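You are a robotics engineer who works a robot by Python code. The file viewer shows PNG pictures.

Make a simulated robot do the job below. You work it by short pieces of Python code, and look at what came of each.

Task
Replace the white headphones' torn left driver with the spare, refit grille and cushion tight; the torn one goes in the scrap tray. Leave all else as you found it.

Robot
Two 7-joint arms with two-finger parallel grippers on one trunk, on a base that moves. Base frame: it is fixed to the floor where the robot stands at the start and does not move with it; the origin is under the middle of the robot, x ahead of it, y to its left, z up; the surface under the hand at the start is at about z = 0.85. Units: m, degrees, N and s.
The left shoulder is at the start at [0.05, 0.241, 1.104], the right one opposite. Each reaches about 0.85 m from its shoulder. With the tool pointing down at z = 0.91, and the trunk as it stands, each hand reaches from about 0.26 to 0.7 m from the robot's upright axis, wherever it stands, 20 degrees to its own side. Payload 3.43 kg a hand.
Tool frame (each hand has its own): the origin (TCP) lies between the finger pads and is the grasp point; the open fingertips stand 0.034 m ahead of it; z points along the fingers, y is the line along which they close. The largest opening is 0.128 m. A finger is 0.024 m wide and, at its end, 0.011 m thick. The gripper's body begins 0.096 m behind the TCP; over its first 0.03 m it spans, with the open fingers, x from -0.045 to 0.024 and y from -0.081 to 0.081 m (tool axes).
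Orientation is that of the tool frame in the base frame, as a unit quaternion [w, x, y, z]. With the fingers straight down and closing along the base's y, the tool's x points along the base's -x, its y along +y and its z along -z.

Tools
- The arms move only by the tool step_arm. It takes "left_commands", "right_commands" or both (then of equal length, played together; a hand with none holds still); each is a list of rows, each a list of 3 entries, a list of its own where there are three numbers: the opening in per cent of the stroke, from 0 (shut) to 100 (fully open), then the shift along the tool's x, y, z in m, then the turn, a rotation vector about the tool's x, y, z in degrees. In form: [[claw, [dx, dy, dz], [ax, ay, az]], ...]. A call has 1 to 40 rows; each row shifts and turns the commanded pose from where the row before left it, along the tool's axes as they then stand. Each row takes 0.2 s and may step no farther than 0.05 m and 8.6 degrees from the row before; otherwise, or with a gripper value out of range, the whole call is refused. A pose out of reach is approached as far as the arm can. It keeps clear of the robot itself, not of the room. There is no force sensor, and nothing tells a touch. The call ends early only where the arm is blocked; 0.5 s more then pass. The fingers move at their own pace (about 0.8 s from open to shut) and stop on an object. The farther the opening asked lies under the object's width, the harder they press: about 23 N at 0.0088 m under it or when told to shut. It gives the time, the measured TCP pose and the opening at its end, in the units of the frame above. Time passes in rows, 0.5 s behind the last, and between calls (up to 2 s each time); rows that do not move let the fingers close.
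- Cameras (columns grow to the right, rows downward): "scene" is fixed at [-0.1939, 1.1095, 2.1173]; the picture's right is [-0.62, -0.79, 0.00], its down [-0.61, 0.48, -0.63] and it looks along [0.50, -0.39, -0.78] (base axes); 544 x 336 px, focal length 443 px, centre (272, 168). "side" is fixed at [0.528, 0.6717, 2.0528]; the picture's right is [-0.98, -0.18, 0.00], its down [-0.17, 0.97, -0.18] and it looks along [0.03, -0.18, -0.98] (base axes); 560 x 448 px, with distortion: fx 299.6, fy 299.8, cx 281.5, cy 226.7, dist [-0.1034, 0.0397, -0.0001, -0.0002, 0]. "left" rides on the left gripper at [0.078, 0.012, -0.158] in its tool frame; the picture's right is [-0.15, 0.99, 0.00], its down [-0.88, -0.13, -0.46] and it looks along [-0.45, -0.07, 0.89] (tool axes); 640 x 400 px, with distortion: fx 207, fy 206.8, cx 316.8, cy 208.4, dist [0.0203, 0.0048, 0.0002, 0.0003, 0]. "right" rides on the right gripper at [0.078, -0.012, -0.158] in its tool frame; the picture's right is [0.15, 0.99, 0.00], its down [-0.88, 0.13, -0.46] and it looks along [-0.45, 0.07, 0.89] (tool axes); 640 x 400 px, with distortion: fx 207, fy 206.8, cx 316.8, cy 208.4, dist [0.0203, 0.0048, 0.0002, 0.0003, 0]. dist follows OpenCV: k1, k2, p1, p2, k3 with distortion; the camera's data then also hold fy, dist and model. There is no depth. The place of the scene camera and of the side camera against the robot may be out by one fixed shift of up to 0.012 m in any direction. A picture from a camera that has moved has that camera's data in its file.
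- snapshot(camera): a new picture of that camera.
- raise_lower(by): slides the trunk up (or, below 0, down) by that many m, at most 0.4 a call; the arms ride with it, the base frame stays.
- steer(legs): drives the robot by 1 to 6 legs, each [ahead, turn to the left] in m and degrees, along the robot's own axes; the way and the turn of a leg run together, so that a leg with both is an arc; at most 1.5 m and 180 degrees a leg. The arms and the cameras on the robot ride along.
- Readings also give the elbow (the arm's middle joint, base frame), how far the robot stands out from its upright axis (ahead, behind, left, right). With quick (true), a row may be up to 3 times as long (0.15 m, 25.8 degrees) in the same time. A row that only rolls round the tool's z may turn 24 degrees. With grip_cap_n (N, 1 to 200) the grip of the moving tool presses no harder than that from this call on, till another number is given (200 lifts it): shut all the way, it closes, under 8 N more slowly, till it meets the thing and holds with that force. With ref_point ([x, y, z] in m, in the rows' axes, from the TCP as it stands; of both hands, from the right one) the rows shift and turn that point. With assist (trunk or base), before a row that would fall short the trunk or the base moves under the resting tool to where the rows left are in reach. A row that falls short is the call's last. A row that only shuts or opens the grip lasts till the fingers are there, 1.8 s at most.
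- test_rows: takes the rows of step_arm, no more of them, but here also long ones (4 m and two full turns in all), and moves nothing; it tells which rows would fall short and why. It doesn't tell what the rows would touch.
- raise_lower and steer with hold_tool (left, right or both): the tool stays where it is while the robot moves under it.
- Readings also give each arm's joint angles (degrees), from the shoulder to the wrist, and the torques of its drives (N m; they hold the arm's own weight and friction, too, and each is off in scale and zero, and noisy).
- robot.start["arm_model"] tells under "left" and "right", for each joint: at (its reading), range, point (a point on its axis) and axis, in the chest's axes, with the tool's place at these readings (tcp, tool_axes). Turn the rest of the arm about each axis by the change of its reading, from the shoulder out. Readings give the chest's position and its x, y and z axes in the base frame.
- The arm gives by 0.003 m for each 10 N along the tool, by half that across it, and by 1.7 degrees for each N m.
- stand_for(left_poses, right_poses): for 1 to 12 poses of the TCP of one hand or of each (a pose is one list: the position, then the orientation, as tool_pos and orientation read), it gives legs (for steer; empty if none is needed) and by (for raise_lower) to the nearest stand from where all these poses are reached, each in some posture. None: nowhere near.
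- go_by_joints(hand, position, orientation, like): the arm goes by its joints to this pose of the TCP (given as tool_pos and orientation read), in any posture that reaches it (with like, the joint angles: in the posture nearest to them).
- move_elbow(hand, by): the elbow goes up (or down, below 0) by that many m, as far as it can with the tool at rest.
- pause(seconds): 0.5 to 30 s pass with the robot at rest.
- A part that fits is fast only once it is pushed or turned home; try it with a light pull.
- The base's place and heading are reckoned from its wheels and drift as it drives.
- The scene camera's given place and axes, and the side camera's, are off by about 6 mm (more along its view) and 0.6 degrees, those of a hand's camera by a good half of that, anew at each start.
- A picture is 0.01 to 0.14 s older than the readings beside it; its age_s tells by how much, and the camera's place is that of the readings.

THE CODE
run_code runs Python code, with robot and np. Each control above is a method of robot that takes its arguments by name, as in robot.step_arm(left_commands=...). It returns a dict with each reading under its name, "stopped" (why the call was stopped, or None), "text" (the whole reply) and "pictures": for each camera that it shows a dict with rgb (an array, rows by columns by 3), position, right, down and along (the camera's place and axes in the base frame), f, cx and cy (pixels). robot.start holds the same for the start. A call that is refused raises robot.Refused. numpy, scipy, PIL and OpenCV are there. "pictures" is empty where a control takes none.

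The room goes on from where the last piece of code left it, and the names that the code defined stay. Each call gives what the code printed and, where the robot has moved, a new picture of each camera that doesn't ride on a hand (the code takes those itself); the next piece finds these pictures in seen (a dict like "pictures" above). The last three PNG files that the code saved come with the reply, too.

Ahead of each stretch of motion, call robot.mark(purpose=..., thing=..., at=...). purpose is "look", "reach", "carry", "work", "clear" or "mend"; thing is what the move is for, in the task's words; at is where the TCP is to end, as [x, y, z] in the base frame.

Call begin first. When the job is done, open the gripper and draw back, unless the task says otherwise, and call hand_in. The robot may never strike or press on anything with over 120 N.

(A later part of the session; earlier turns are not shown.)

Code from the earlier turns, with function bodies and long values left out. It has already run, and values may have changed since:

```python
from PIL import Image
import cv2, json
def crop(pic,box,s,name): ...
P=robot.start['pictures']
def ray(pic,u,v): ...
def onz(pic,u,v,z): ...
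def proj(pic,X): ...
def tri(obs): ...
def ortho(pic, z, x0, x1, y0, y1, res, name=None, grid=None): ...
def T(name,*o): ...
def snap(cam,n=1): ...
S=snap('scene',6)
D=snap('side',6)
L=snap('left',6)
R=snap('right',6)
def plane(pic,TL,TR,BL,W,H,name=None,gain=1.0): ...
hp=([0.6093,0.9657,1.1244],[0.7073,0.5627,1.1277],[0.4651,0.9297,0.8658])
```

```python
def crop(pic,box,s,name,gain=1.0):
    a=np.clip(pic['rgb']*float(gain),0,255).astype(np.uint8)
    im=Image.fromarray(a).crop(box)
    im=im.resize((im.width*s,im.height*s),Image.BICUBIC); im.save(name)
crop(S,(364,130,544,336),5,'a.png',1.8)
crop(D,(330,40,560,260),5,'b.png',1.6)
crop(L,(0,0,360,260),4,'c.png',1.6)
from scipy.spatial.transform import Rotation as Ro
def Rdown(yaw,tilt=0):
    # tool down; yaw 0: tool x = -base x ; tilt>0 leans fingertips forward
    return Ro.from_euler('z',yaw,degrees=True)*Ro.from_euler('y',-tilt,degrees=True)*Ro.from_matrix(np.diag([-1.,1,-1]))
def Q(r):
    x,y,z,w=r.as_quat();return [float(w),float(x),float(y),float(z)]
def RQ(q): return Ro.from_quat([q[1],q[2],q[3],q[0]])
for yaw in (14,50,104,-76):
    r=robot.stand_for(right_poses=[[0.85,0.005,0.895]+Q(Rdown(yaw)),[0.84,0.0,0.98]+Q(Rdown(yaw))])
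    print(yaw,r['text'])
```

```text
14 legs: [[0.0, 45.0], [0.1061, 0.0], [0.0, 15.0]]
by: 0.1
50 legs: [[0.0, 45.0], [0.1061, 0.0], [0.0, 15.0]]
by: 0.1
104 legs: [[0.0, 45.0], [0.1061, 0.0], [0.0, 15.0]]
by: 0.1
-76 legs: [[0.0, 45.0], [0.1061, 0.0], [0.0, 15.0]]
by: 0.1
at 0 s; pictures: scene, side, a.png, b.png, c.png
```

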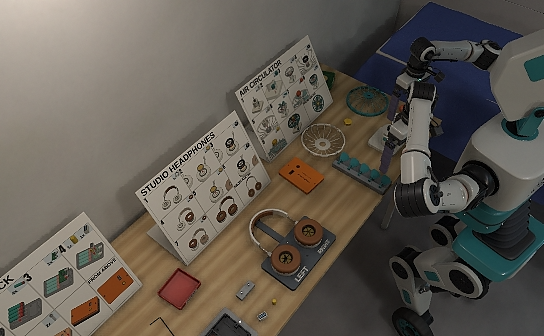

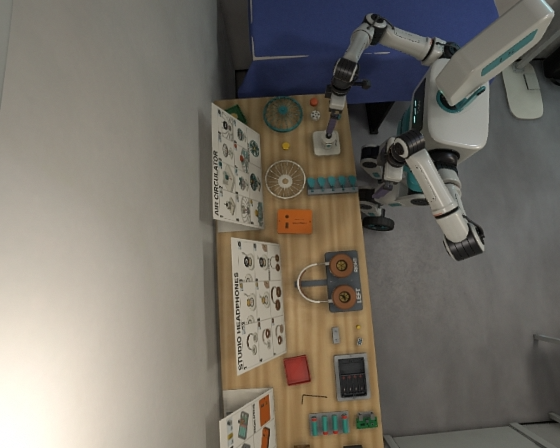

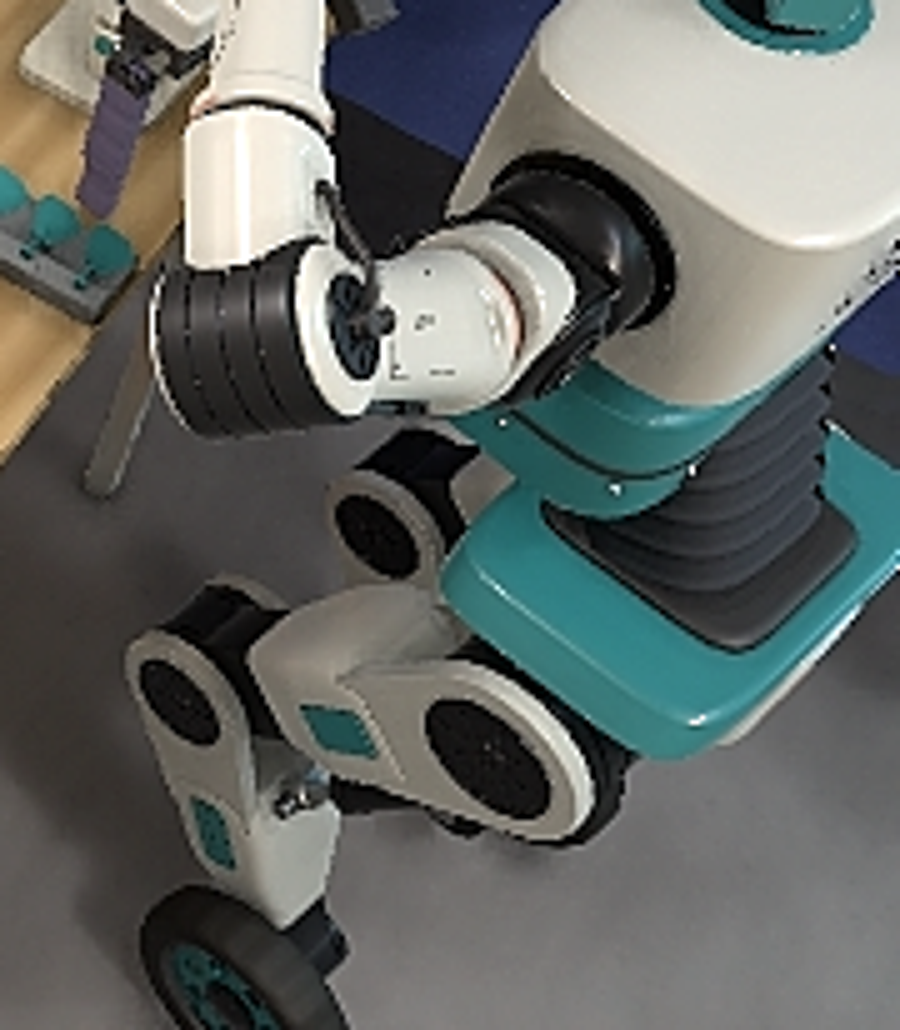

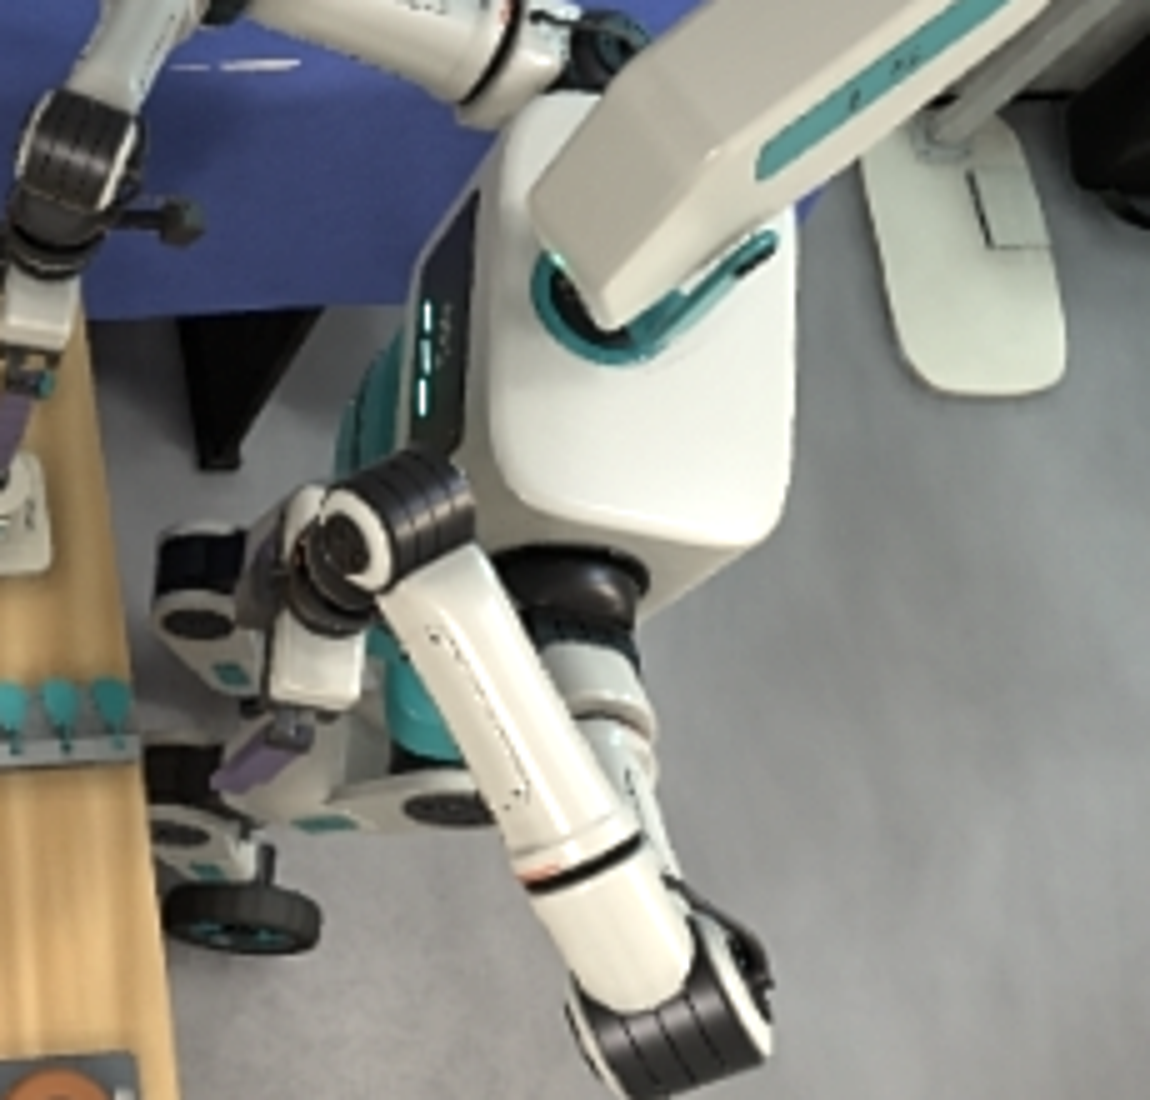

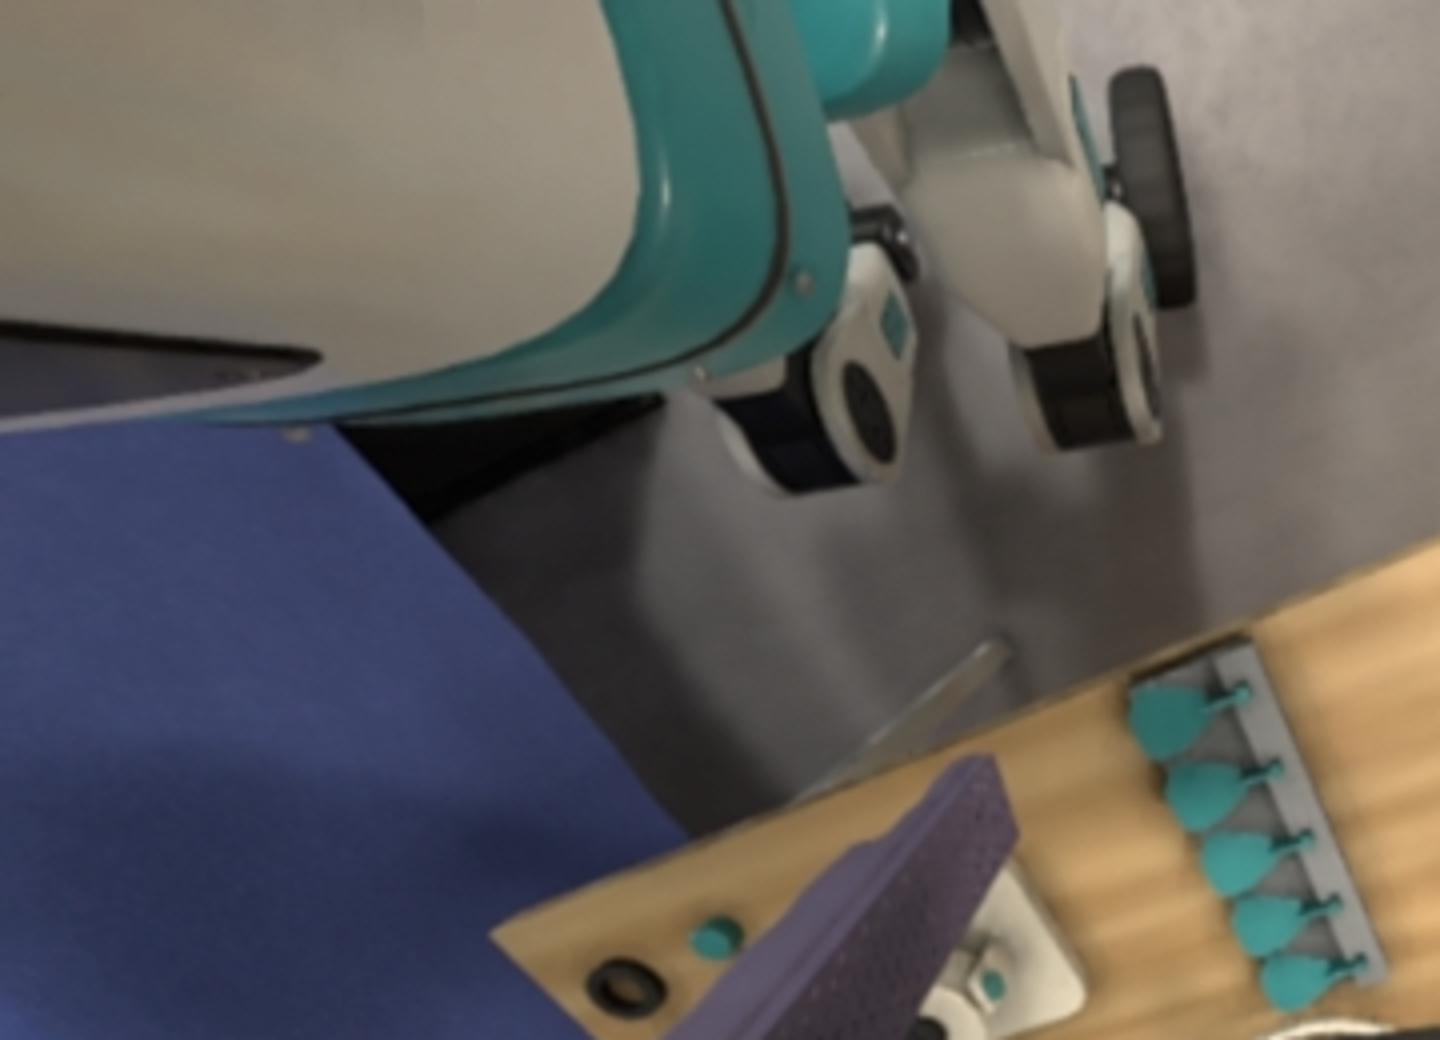

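```python
T('pp leg',(D,330+220/5-.5,40+467/5-.5),(L,662/4-.5,402/4-.5))
T('hip FL',(S,364+470/5-.5,130+575/5-.5),(D,330+400/5-.5,40+720/5-.5),(L,885/4-.5,40/4-.5))
T('knee L hub',(S,364+178/5-.5,130+700/5-.5),(D,330+175/5-.5,40+832/5-.5),(L,1140/4-.5,370/4-.5))
T('knee R hub',(S,364+376/5-.5,130+537/5-.5),(D,330+197/5-.5,40+623/5-.5),(L,867/4-.5,412/4-.5))
T('hip hub',(S,364+490/5-.5,130+757/5-.5),(D,330+455/5-.5,40+806/5-.5))
T('pp white corner',(S,290+780/9-.5,40+105/9-.5),(D,506/2-.5,117/2-.5))
for z in (.62,.66,.70): print(z,'hip RL',onz(S,364+690/5-.5,130+725/5-.5,z), onz(S,364+470/5-.5,130+575/5-.5,z))
# blue edge as the crossing of two planes
def pl(pic,a,b):
    n=np.cross(ray(pic,*a),ray(pic,*b));n/=np.linalg.norm(n);return n,n@pic['position']
p1=pl(D,(330+90/5-.5,40+320/5-.5),(330+405/5-.5,40+303/5-.5));p2=pl(L,(335/4-.5,427/4-.5),(690/4-.5,835/4-.5));p3=pl(R,(302/2-.5,0),(366/2-.5,190/2-.5))
for x in (0,0.2,0.4):
    A=np.array([p1[0],p2[0],p3[0]]);b=np.array([p1[1],p2[1],p3[1]])-A[:,0]*x
    print(x,np.linalg.lstsq(A[:,1:],b,rcond=None)[:2])
```

```text
pp leg [ 0.0669 -0.4531  0.1117] [array([-0.6,  1.1]), array([-2.2, -0.4])]
hip FL [0.0133 0.1296 0.7482] [array([-0.9,  0.3]), array([ 1.5, -0.1]), array([0.4, 4. ])]
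knee L hub [0.1361 0.176  0.4162] [array([0.5, 0.3]), array([0.3, 0.1]), array([0.4, 1.3])]
knee R hub [ 0.1359 -0.0809  0.4098] [array([0. , 0.5]), array([0.8, 0.4]), array([-0.3,  2.1])]
hip hub [-0.074   0.1752  0.6668] [array([-0.1, -0. ]), array([ 0., -0.])]
pp white corner [ 0.8274 -0.2768  0.9043] [array([-0.9,  0.5]), array([ 0.5, -0.9])]
0.62 hip RL [-0.14446521  0.00935255  0.62      ] [0.03152753 0.03396051 0.62      ]
0.66 hip RL [-0.14578585  0.03874272  0.66      ] [0.02550529 0.06269328 0.66      ]
0.7 hip RL [-0.14710649  0.06813289  0.7       ] [0.01948305 0.09142605 0.7       ]
0 (array([-0.44672068,  0.54084582]), array([9.25472601e-05]))
0.2 (array([-0.41107593,  0.52137937]), array([1.59664203e-05]))
0.4 (array([-0.37543119,  0.50191291]), array([2.65216857e-06]))
at 0 s; pictures: none, as the robot has not moved
```

```python
st=dict(robot.start)
def pose(h,r=None):
    r=r or st;return np.array(r[h+'_tool_pos'],float),RQ(r[h+'_orientation'])
p,Rr=pose('right')
for nm,uv in dict(railL=(232/2,600/2),railR=(1030/2,665/2),railLf=(312/2,507/2),railRf=(955/2,567/2),sliderL=(192/2,578/2),bodyL=(20/2,798/2),bodyR=(1145/2,798/2),bodyL2=(220/2,615/2),bodyR2=(1040/2,680/2)).items():
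    c=Rr.inv().apply(R['position']-p);d=Rr.inv().apply(ray(R,*uv));print(nm,np.round(c+d*(0.024-c[0])/d[0],4))
U=np.array([np.cos(np.radians(13.8)),np.sin(np.radians(13.8)),0]);V=np.array([-U[1],U[0],0])
for z in (.865,.875,.885,.895):
    X=onz(D,205+410/14-.5,90+372/14-.5,z);print(z,X,X@U,X@V)
crop(D,(215,100,255,130),24,'a.png',2.0);crop(S,(312,60,347,100),24,'b.png',2.5)
crop(R,(470,240,640,400),6,'c.png',1.3)

def path_rows(p0,R0,o0,wps,step=0.04,ang=8.0,ease=True,n=None,smooth=0.0):
    """wps: list of (pos,Rot,opening%). Straight pieces with rounded corners, eased start and stop."""
    Ps=[np.array(p0,float)]+[np.array(w[0],float) for w in wps];Rs=[R0]+[w[1] for w in wps];Os=[o0]+[w[2] for w in wps]
    rv=[(Rs[i].inv()*Rs[i+1]).as_rotvec() for i in range(len(wps))]
    c=np.array([max(np.linalg.norm(Ps[i+1]-Ps[i])/step,np.degrees(np.linalg.norm(rv[i]))/ang,1e-3) for i in range(len(wps))])
    cs=np.r_[0,np.cumsum(c)];tot=cs[-1]
    if n is None: n=int(np.ceil(tot+(1.3 if ease else 0)))
    w=np.ones(n)
    if ease and n>=3: w[0]=.5;w[-1]=.35
    if ease and n>=6: w[-2]=.75
    s=np.cumsum(w)/w.sum()*tot
    def at(t):
        t=min(max(t,0),tot);i=min(np.searchsorted(cs,t,side='right')-1,len(c)-1);f=(t-cs[i])/c[i]
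        return Ps[i]+f*(Ps[i+1]-Ps[i]),Rs[i]*Ro.from_rotvec(rv[i]*f),Os[i]+f*(Os[i+1]-Os[i])
    rows=[];pp,RR=Ps[0],R0
    for t in s:
        q,Rq,o=at(t)
        if smooth>0:
            h=min(smooth,t,tot-t);q=np.mean([at(t+k*h)[0] for k in np.linspace(-1,1,9)],0)
        rows.append([float(np.clip(o,0,100)),[float(a) for a in RR.inv().apply(q-pp)],[float(a) for a in np.degrees((RR.inv()*Rq).as_rotvec())]]);pp,RR=q,Rq
    return rows
OP={'left':100.,'right':100.}
def show(r,hands=('left','right')):
    print('t',r['time'],'stopped',r['stopped'],'base',r['robot x, y, heading'],'chest',r['chest position'])
    for h in hands:
        p,Rr=pose(h,r);m=Rr.as_matrix()
        print(h,np.round(p,4),'yaw %.1f'%np.degrees(np.arctan2(-m[1,0],-m[0,0])),'z-axis',np.round(m[:,2],3),'open',r[h+'_opening'],'\n  q',r[h+'_joint angles'],'tau',r[h+'_joint torques'],'elbow',r[h+'_elbow'])
def upd(r):
    global st
    st={k:v for k,v in r.items() if k!='pictures'}
def mk(h,wps,**k):
    p,Rr=pose(h);return path_rows(p,Rr,OP[h],wps,**k)
def run(h,rows,**k):
    r=robot.step_arm(**{h+'_commands':rows},**k);upd(r);OP[h]=rows[-1][0];show(r,(h,));return r
def test(h,rows): print(len(rows),robot.test_rows(**{h+'_commands':rows})['text'])
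rows=mk('right',[([0.60,-0.07,1.02],Rdown(-20),60)])
test('right',rows)
```

```text
railL [ 0.024  -0.0562 -0.1215]
railR [ 0.024   0.0555 -0.1196]
railLf [ 0.024  -0.0586 -0.1037]
railRf [ 0.024   0.0579 -0.1008]
sliderL [ 0.024  -0.0633 -0.1188]
bodyL [ 0.024  -0.0564 -0.1404]
bodyR [ 0.024   0.0549 -0.1344]
bodyL2 [ 0.024  -0.0559 -0.1236]
bodyR2 [ 0.024   0.0549 -0.1218]
0.865 [0.85947444 0.00760951 0.865     ] 0.8364802133906049 -0.19762355251222696
0.875 [0.85668378 0.01320044 0.875     ] 0.8351037325845534 -0.19152834471018934
0.885 [0.85389312 0.01879137 0.885     ] 0.8337272517785019 -0.18543313690815147
0.895 [0.85110246 0.0243823  0.895     ] 0.8323507709724506 -0.17933792910611385
6 every row is in reach
at 0 s; pictures: scene, side, a.png, b.png, c.png
```

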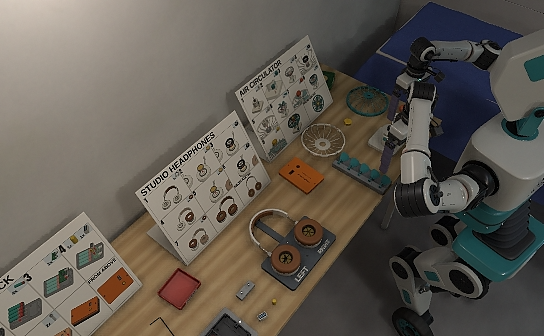

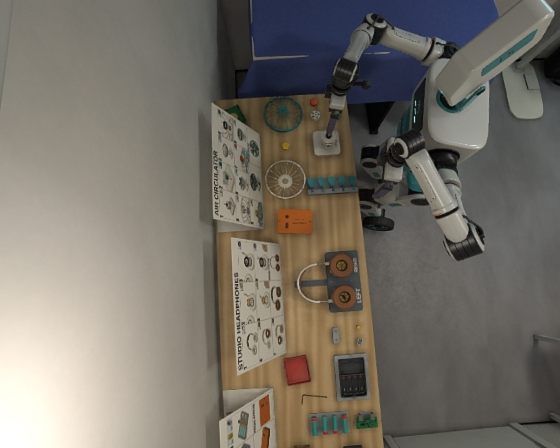

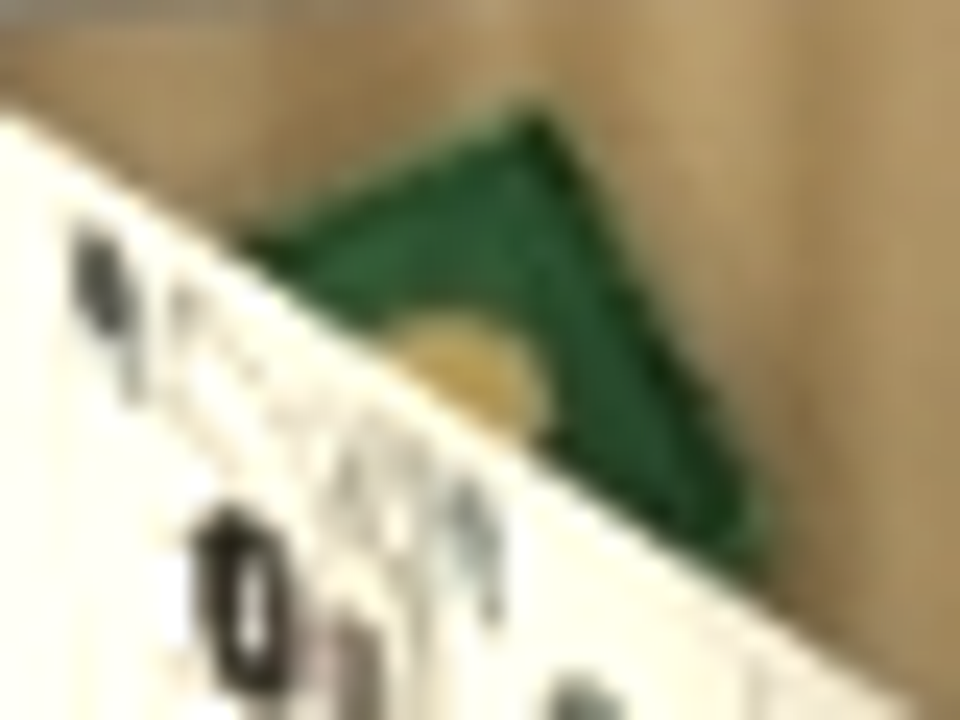

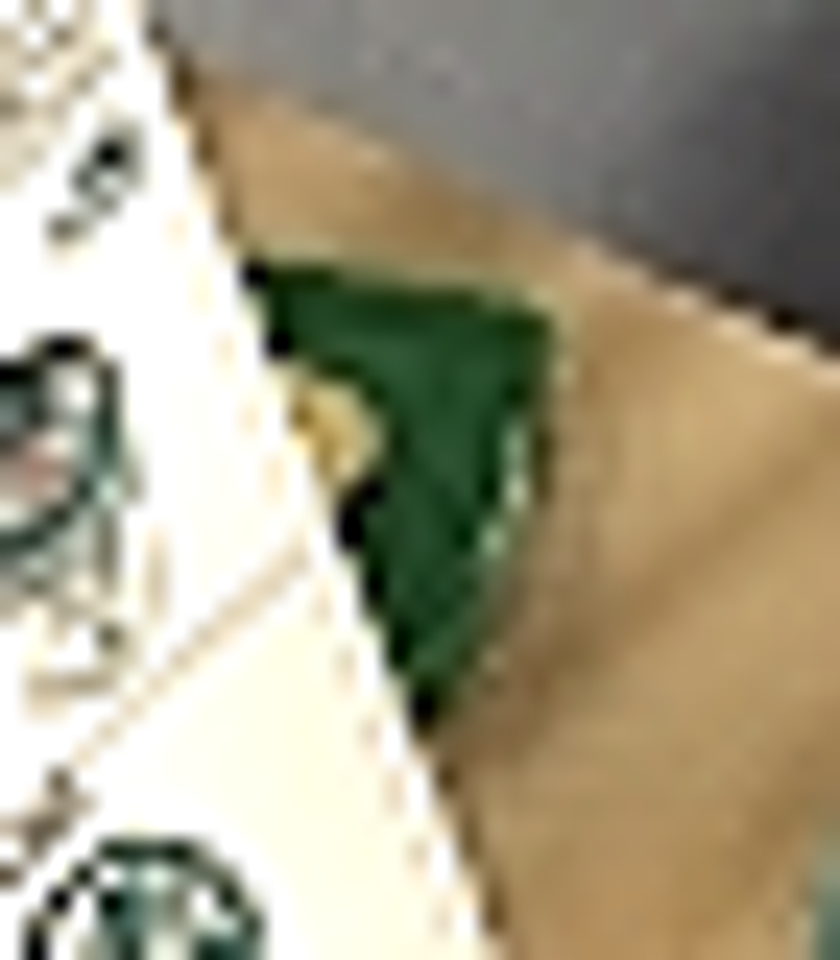

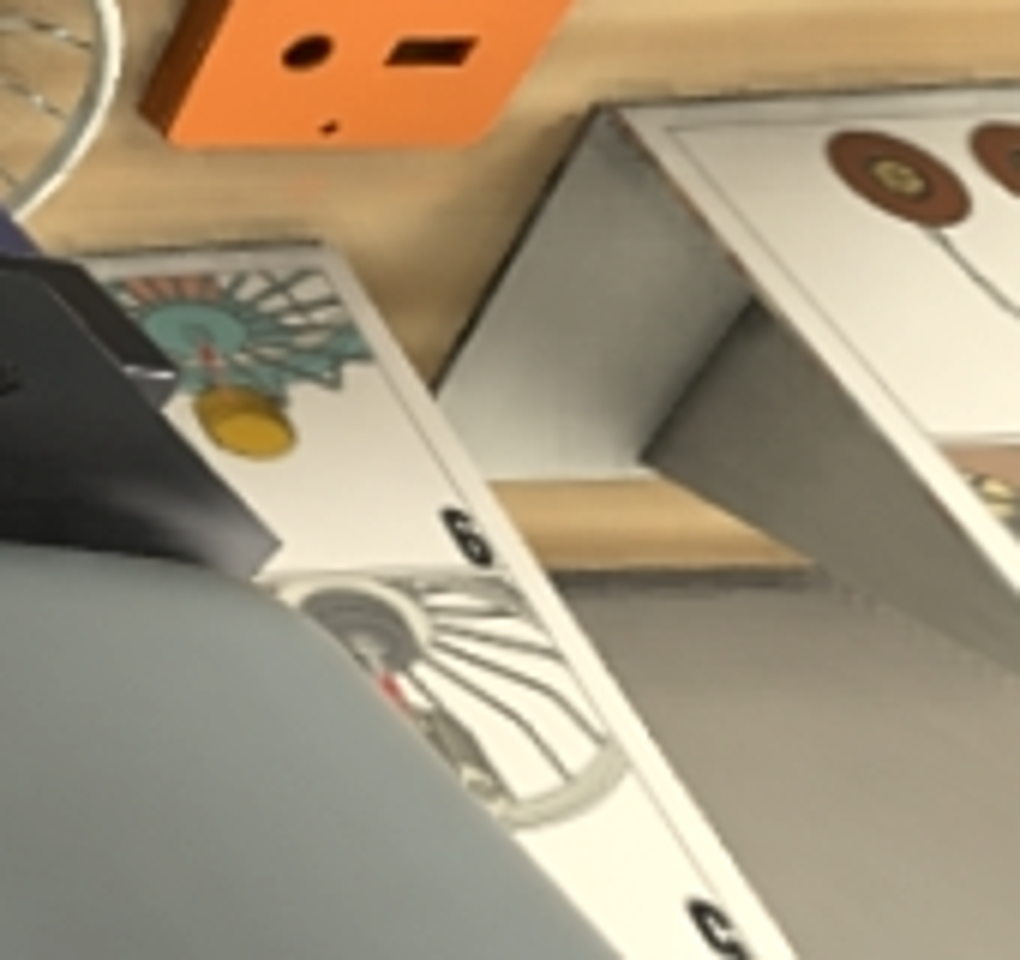

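```python
robot.mark(purpose='reach',thing='spare driver',at=[0.856,0.012,0.90])
r=run('right',mk('right',[([0.60,-0.06,1.02],Rdown(-15),55)]))
r=robot.steer(legs=[[0.09,55]],hold_tool='right');upd(r);show(r);print(r['text'])
R1=snap('right',4);crop(R1,(0,0,640,400),2,'a.png',1.3)
```

```text
t 1.7 stopped None base [-0.0007, 0.0012, -0.3] chest [0.0002, -0.0008, 1.1049]
right [ 0.6002 -0.061   1.0187] yaw -14.9 z-axis [-0.004  0.001 -1.   ] open 0.0707 
  q [105.1, -2.9, -88.8, 29.9, -82.6, 103.5, -131.2] tau [17.76, 1.68, 2.63, -0.73, -0.09, -0.31, 0.11] elbow [0.3488, -0.2078, 1.182]
t 8.2 stopped None base [0.0574, 0.0244, 38.0] chest [0.0575, 0.021, 1.1051]
left [0.0933 0.3923 1.1043] yaw 37.6 z-axis [ 0.003 -0.003 -1.   ] open 0.1281 
  q [1.2, 122.4, 39.9, 126.1, -39.6, 97.7, -128.6] tau [2.95, 4.36, 3.16, -3.72, 0.01, -0.1, -0.02] elbow [-0.1971, 0.4514, 1.2827]
right [ 0.5971 -0.0762  1.0207] yaw -16.8 z-axis [ 0.001  0.004 -1.   ] open 0.0707 
  q [109.6, 78.3, -83.4, 108.8, -77.2, 112.7, -92.1] tau [7.8, -2.77, 5.58, -2.06, -0.03, -0.18, -0.04] elbow [0.4926, -0.329, 1.1335]
time: 8.2
left_tool_pos: [0.0933, 0.3923, 1.1043]
left_orientation: [0.001, -0.322, 0.947, -0.002]
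left_opening: 0.1281
left_joint angles: [1.2, 122.4, 39.9, 126.1, -39.6, 97.7, -128.6]
left_joint torques: [2.95, 4.36, 3.16, -3.72, 0.01, -0.1, -0.02]
left_elbow: [-0.1971, 0.4514, 1.2827]
right_tool_pos: [0.5971, -0.0762, 1.0207]
right_orientation: [0.0, 0.146, 0.989, 0.002]
right_opening: 0.0707
right_joint angles: [109.6, 78.3, -83.4, 108.8, -77.2, 112.7, -92.1]
right_joint torques: [7.8, -2.77, 5.58, -2.06, -0.03, -0.18, -0.04]
right_elbow: [0.4926, -0.329, 1.1335]
trunk travel left (down, up): [-0.277, 0.124]
robot x, y, heading: [0.0574, 0.0244, 38.0]
stands out: [0.434, 0.28, 0.569, 0.602]
chest position: [0.0575, 0.021, 1.1051]
chest axes: [[0.7912, 0.6115, 0.0], [-0.6115, 0.7912, -0.0001], [-0.0001, 0.0001, 1.0]]
cut short: leg 1
at 8 s; pictures: scene, side, a.png
```

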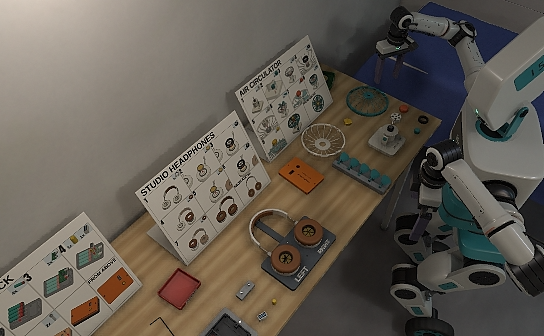

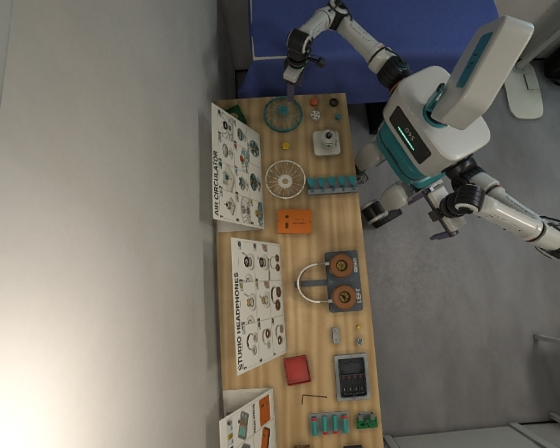

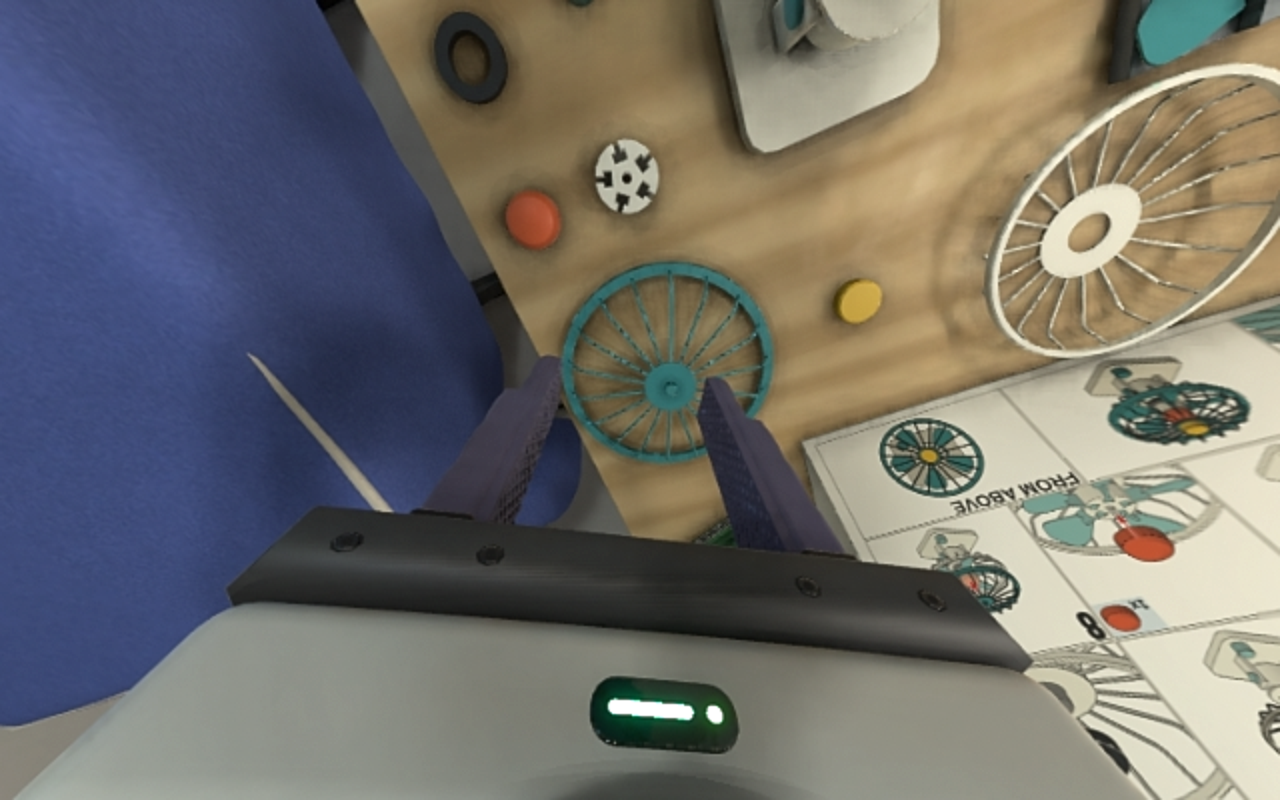

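```python
rows=mk('right',[([0.785,-0.04,0.99],Rdown(-15),55)])
test('right',rows)
r=run('right',rows)
if not r['stopped']:
    r=robot.steer(legs=[[0.03,17]],hold_tool='right');upd(r);show(r,('right',));print(r['text'][-60:])
R2=snap('right',4);crop(R2,(0,0,640,400),2,'a.png',1.4)
```

```text
7 every row is in reach
t 9.9 stopped None base [0.0574, 0.0244, 38.0] chest [0.0577, 0.0212, 1.1051]
right [ 0.7855 -0.0394  0.9896] yaw -14.9 z-axis [-0.007 -0.007 -1.   ] open 0.0707 
  q [102.0, 52.7, -86.4, 53.5, -92.0, 105.4, -126.6] tau [13.55, -1.36, 4.83, -0.46, -0.08, -0.3, 0.11] elbow [0.5464, -0.2049, 1.1472]
t 13.2 stopped None base [0.0778, 0.042, 54.4] chest [0.08, 0.0418, 1.1043]
right [ 0.7837 -0.0453  0.9902] yaw -15.4 z-axis [-0.001 -0.004 -1.   ] open 0.0707 
  q [107.3, 89.1, -84.6, 79.3, -94.3, 112.4, -121.0] tau [5.24, -3.31, 5.89, -0.45, 0.03, -0.12, 0.1] elbow [0.5672, -0.2229, 1.1163]
5856, 0.8106, 0.0], [-0.8106, 0.5856, 0.0], [0.0, 0.0, 1.0]]
at 13 s; pictures: scene, side, a.png
```

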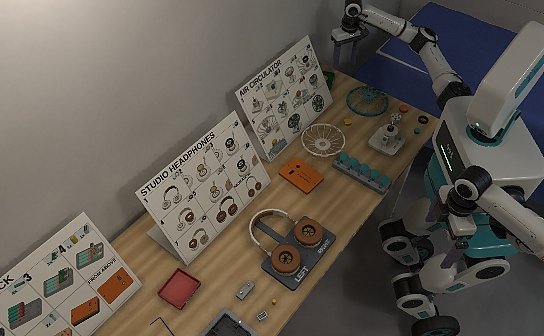

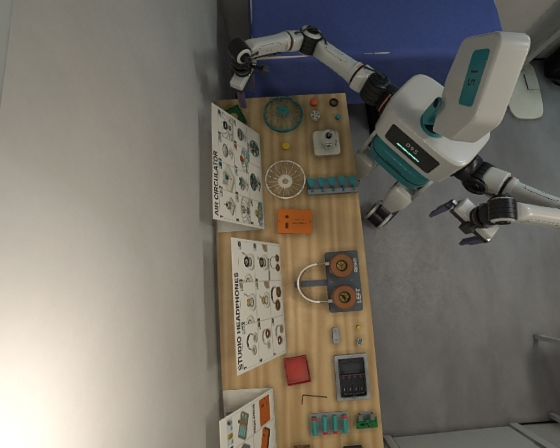

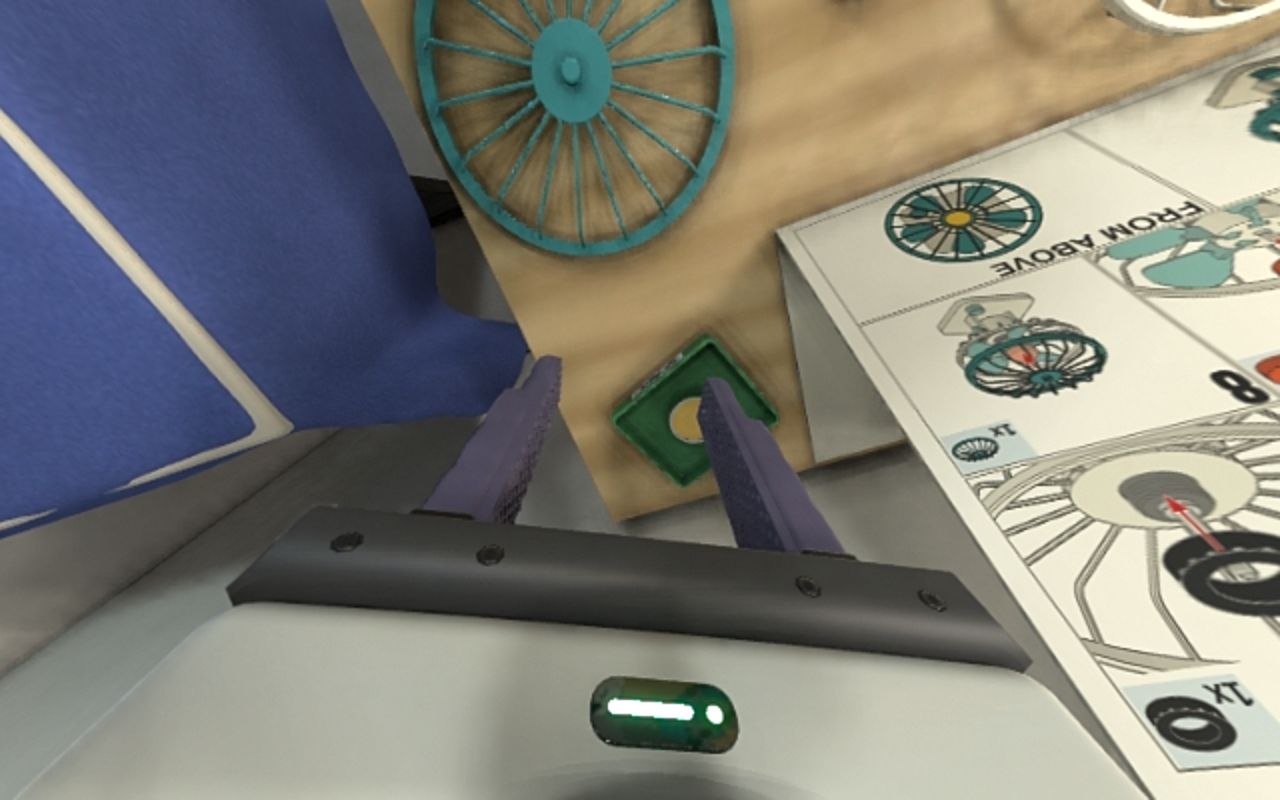

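```python
R2=snap('right',10)
crop(R2,(295,155,405,255),10,'a.png',1.5)
ortho(R2,0.865,0.76,0.96,-0.09,0.13,0.0002,'b.png',0.02)
T('poster corner',(R1,804/2-.5,440/2-.5),(R2,777/2-.5,229/2-.5))
T('hub',(R1,671/2-.5,388/2-.5),(R2,571/2-.5,70/2-.5))
T('yellow',(R,705/2-.5,504/2-.5),(R1,860/2-.5,302/2-.5))
T('yellow poster',(R1,929/2-.5,456/2-.5),(R2,958/2-.5,218/2-.5))
for uv in ((777,229),(815,461)): 
    X=onz(R2,uv[0]/2,uv[1]/2,.853);print(X,X@U,X@V)
```

```text
poster corner [0.7326 0.058  0.8506] [array([-2.5,  0.3]), array([ 3.5, -0.9])]
hub [ 0.6461 -0.0572  0.8919] [array([-2.1,  0.7]), array([ 3.2, -1.4])]
yellow [0.6164 0.108  0.8435] [array([-1.6, -1.2]), array([2.6, 0.6])]
yellow poster [0.7378 0.1457 0.888 ] [array([-2.4, -0.3]), array([ 3.7, -0.6])]
[0.73359371 0.05351104 0.853     ] 0.7251821745984298 -0.12302023450272116
[0.91958081 0.09162737 0.853     ] 0.9148926368251846 -0.1303683095531467
at 13 s; pictures: a.png, b.png
```

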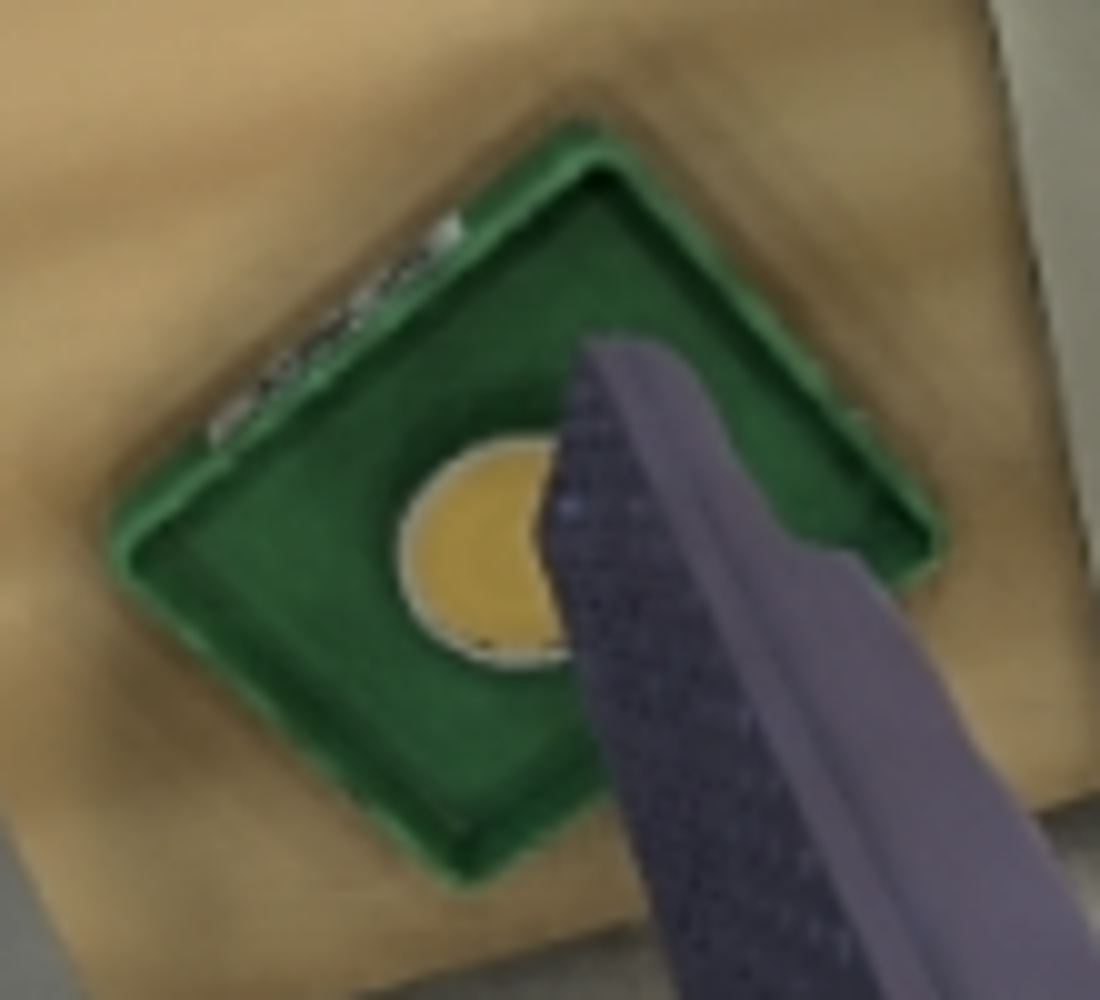

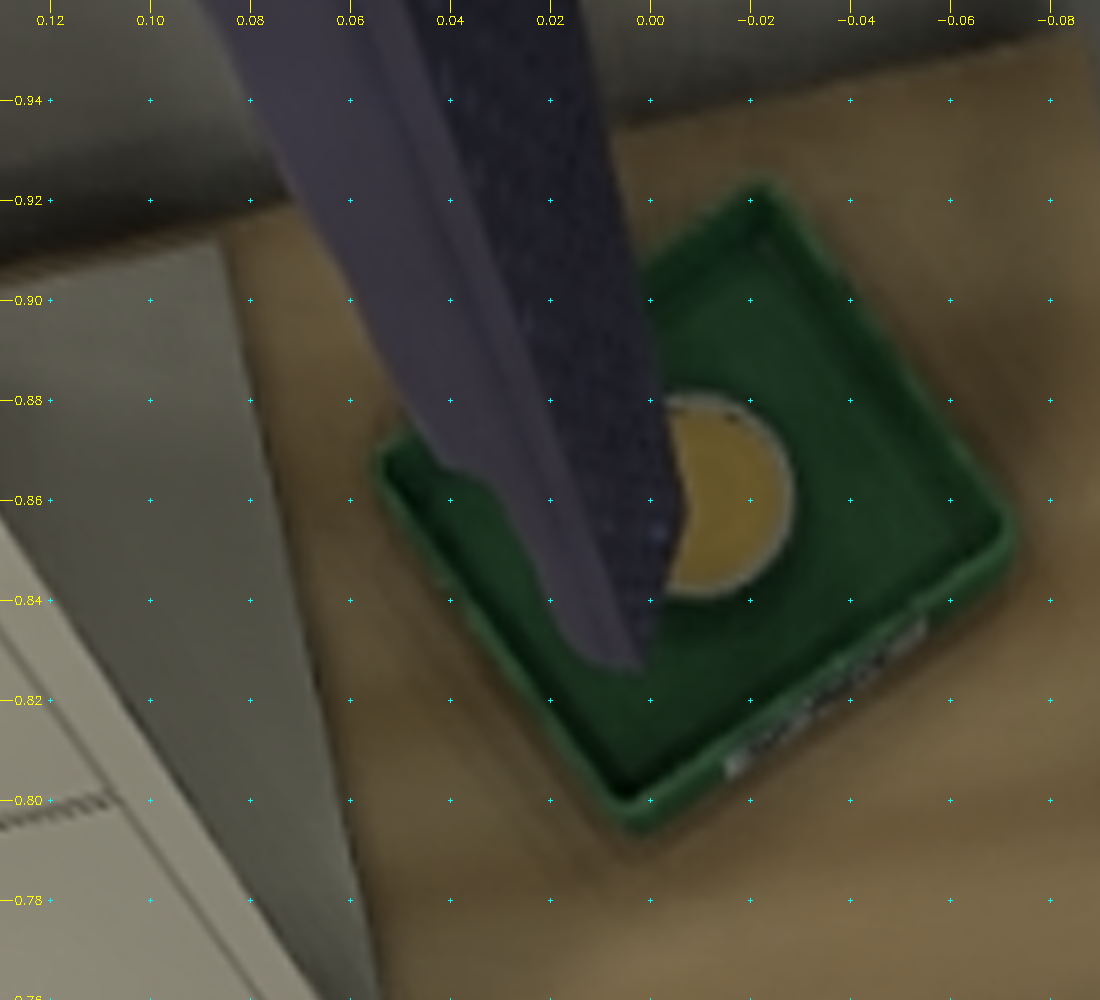

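```python
rows=mk('right',[([0.857,-0.009,0.935],Rdown(-10),44)],step=0.028)
test('right',rows)
r=run('right',rows)
R3=snap('right',10);crop(R3,(0,0,640,400),2,'a.png',1.4);crop(R3,(250,120,390,260),7,'b.png',1.5)
ortho(R3,0.865,0.76,0.96,-0.09,0.13,0.0002,'c.png',0.02);
```

```text
5 every row is in reach
t 14.6 stopped None base [0.0778, 0.042, 54.4] chest [0.0799, 0.0418, 1.1043]
right [ 0.8567 -0.0096  0.9358] yaw -10.3 z-axis [-0.002 -0.002 -1.   ] open 0.0566 
  q [99.1, 75.7, -88.1, 55.1, -94.2, 100.0, -136.5] tau [8.9, -2.83, 5.18, -0.25, -0.05, -0.25, 0.01] elbow [0.5981, -0.1551, 1.1204]
at 15 s; pictures: scene, side, a.png, b.png, c.png
```

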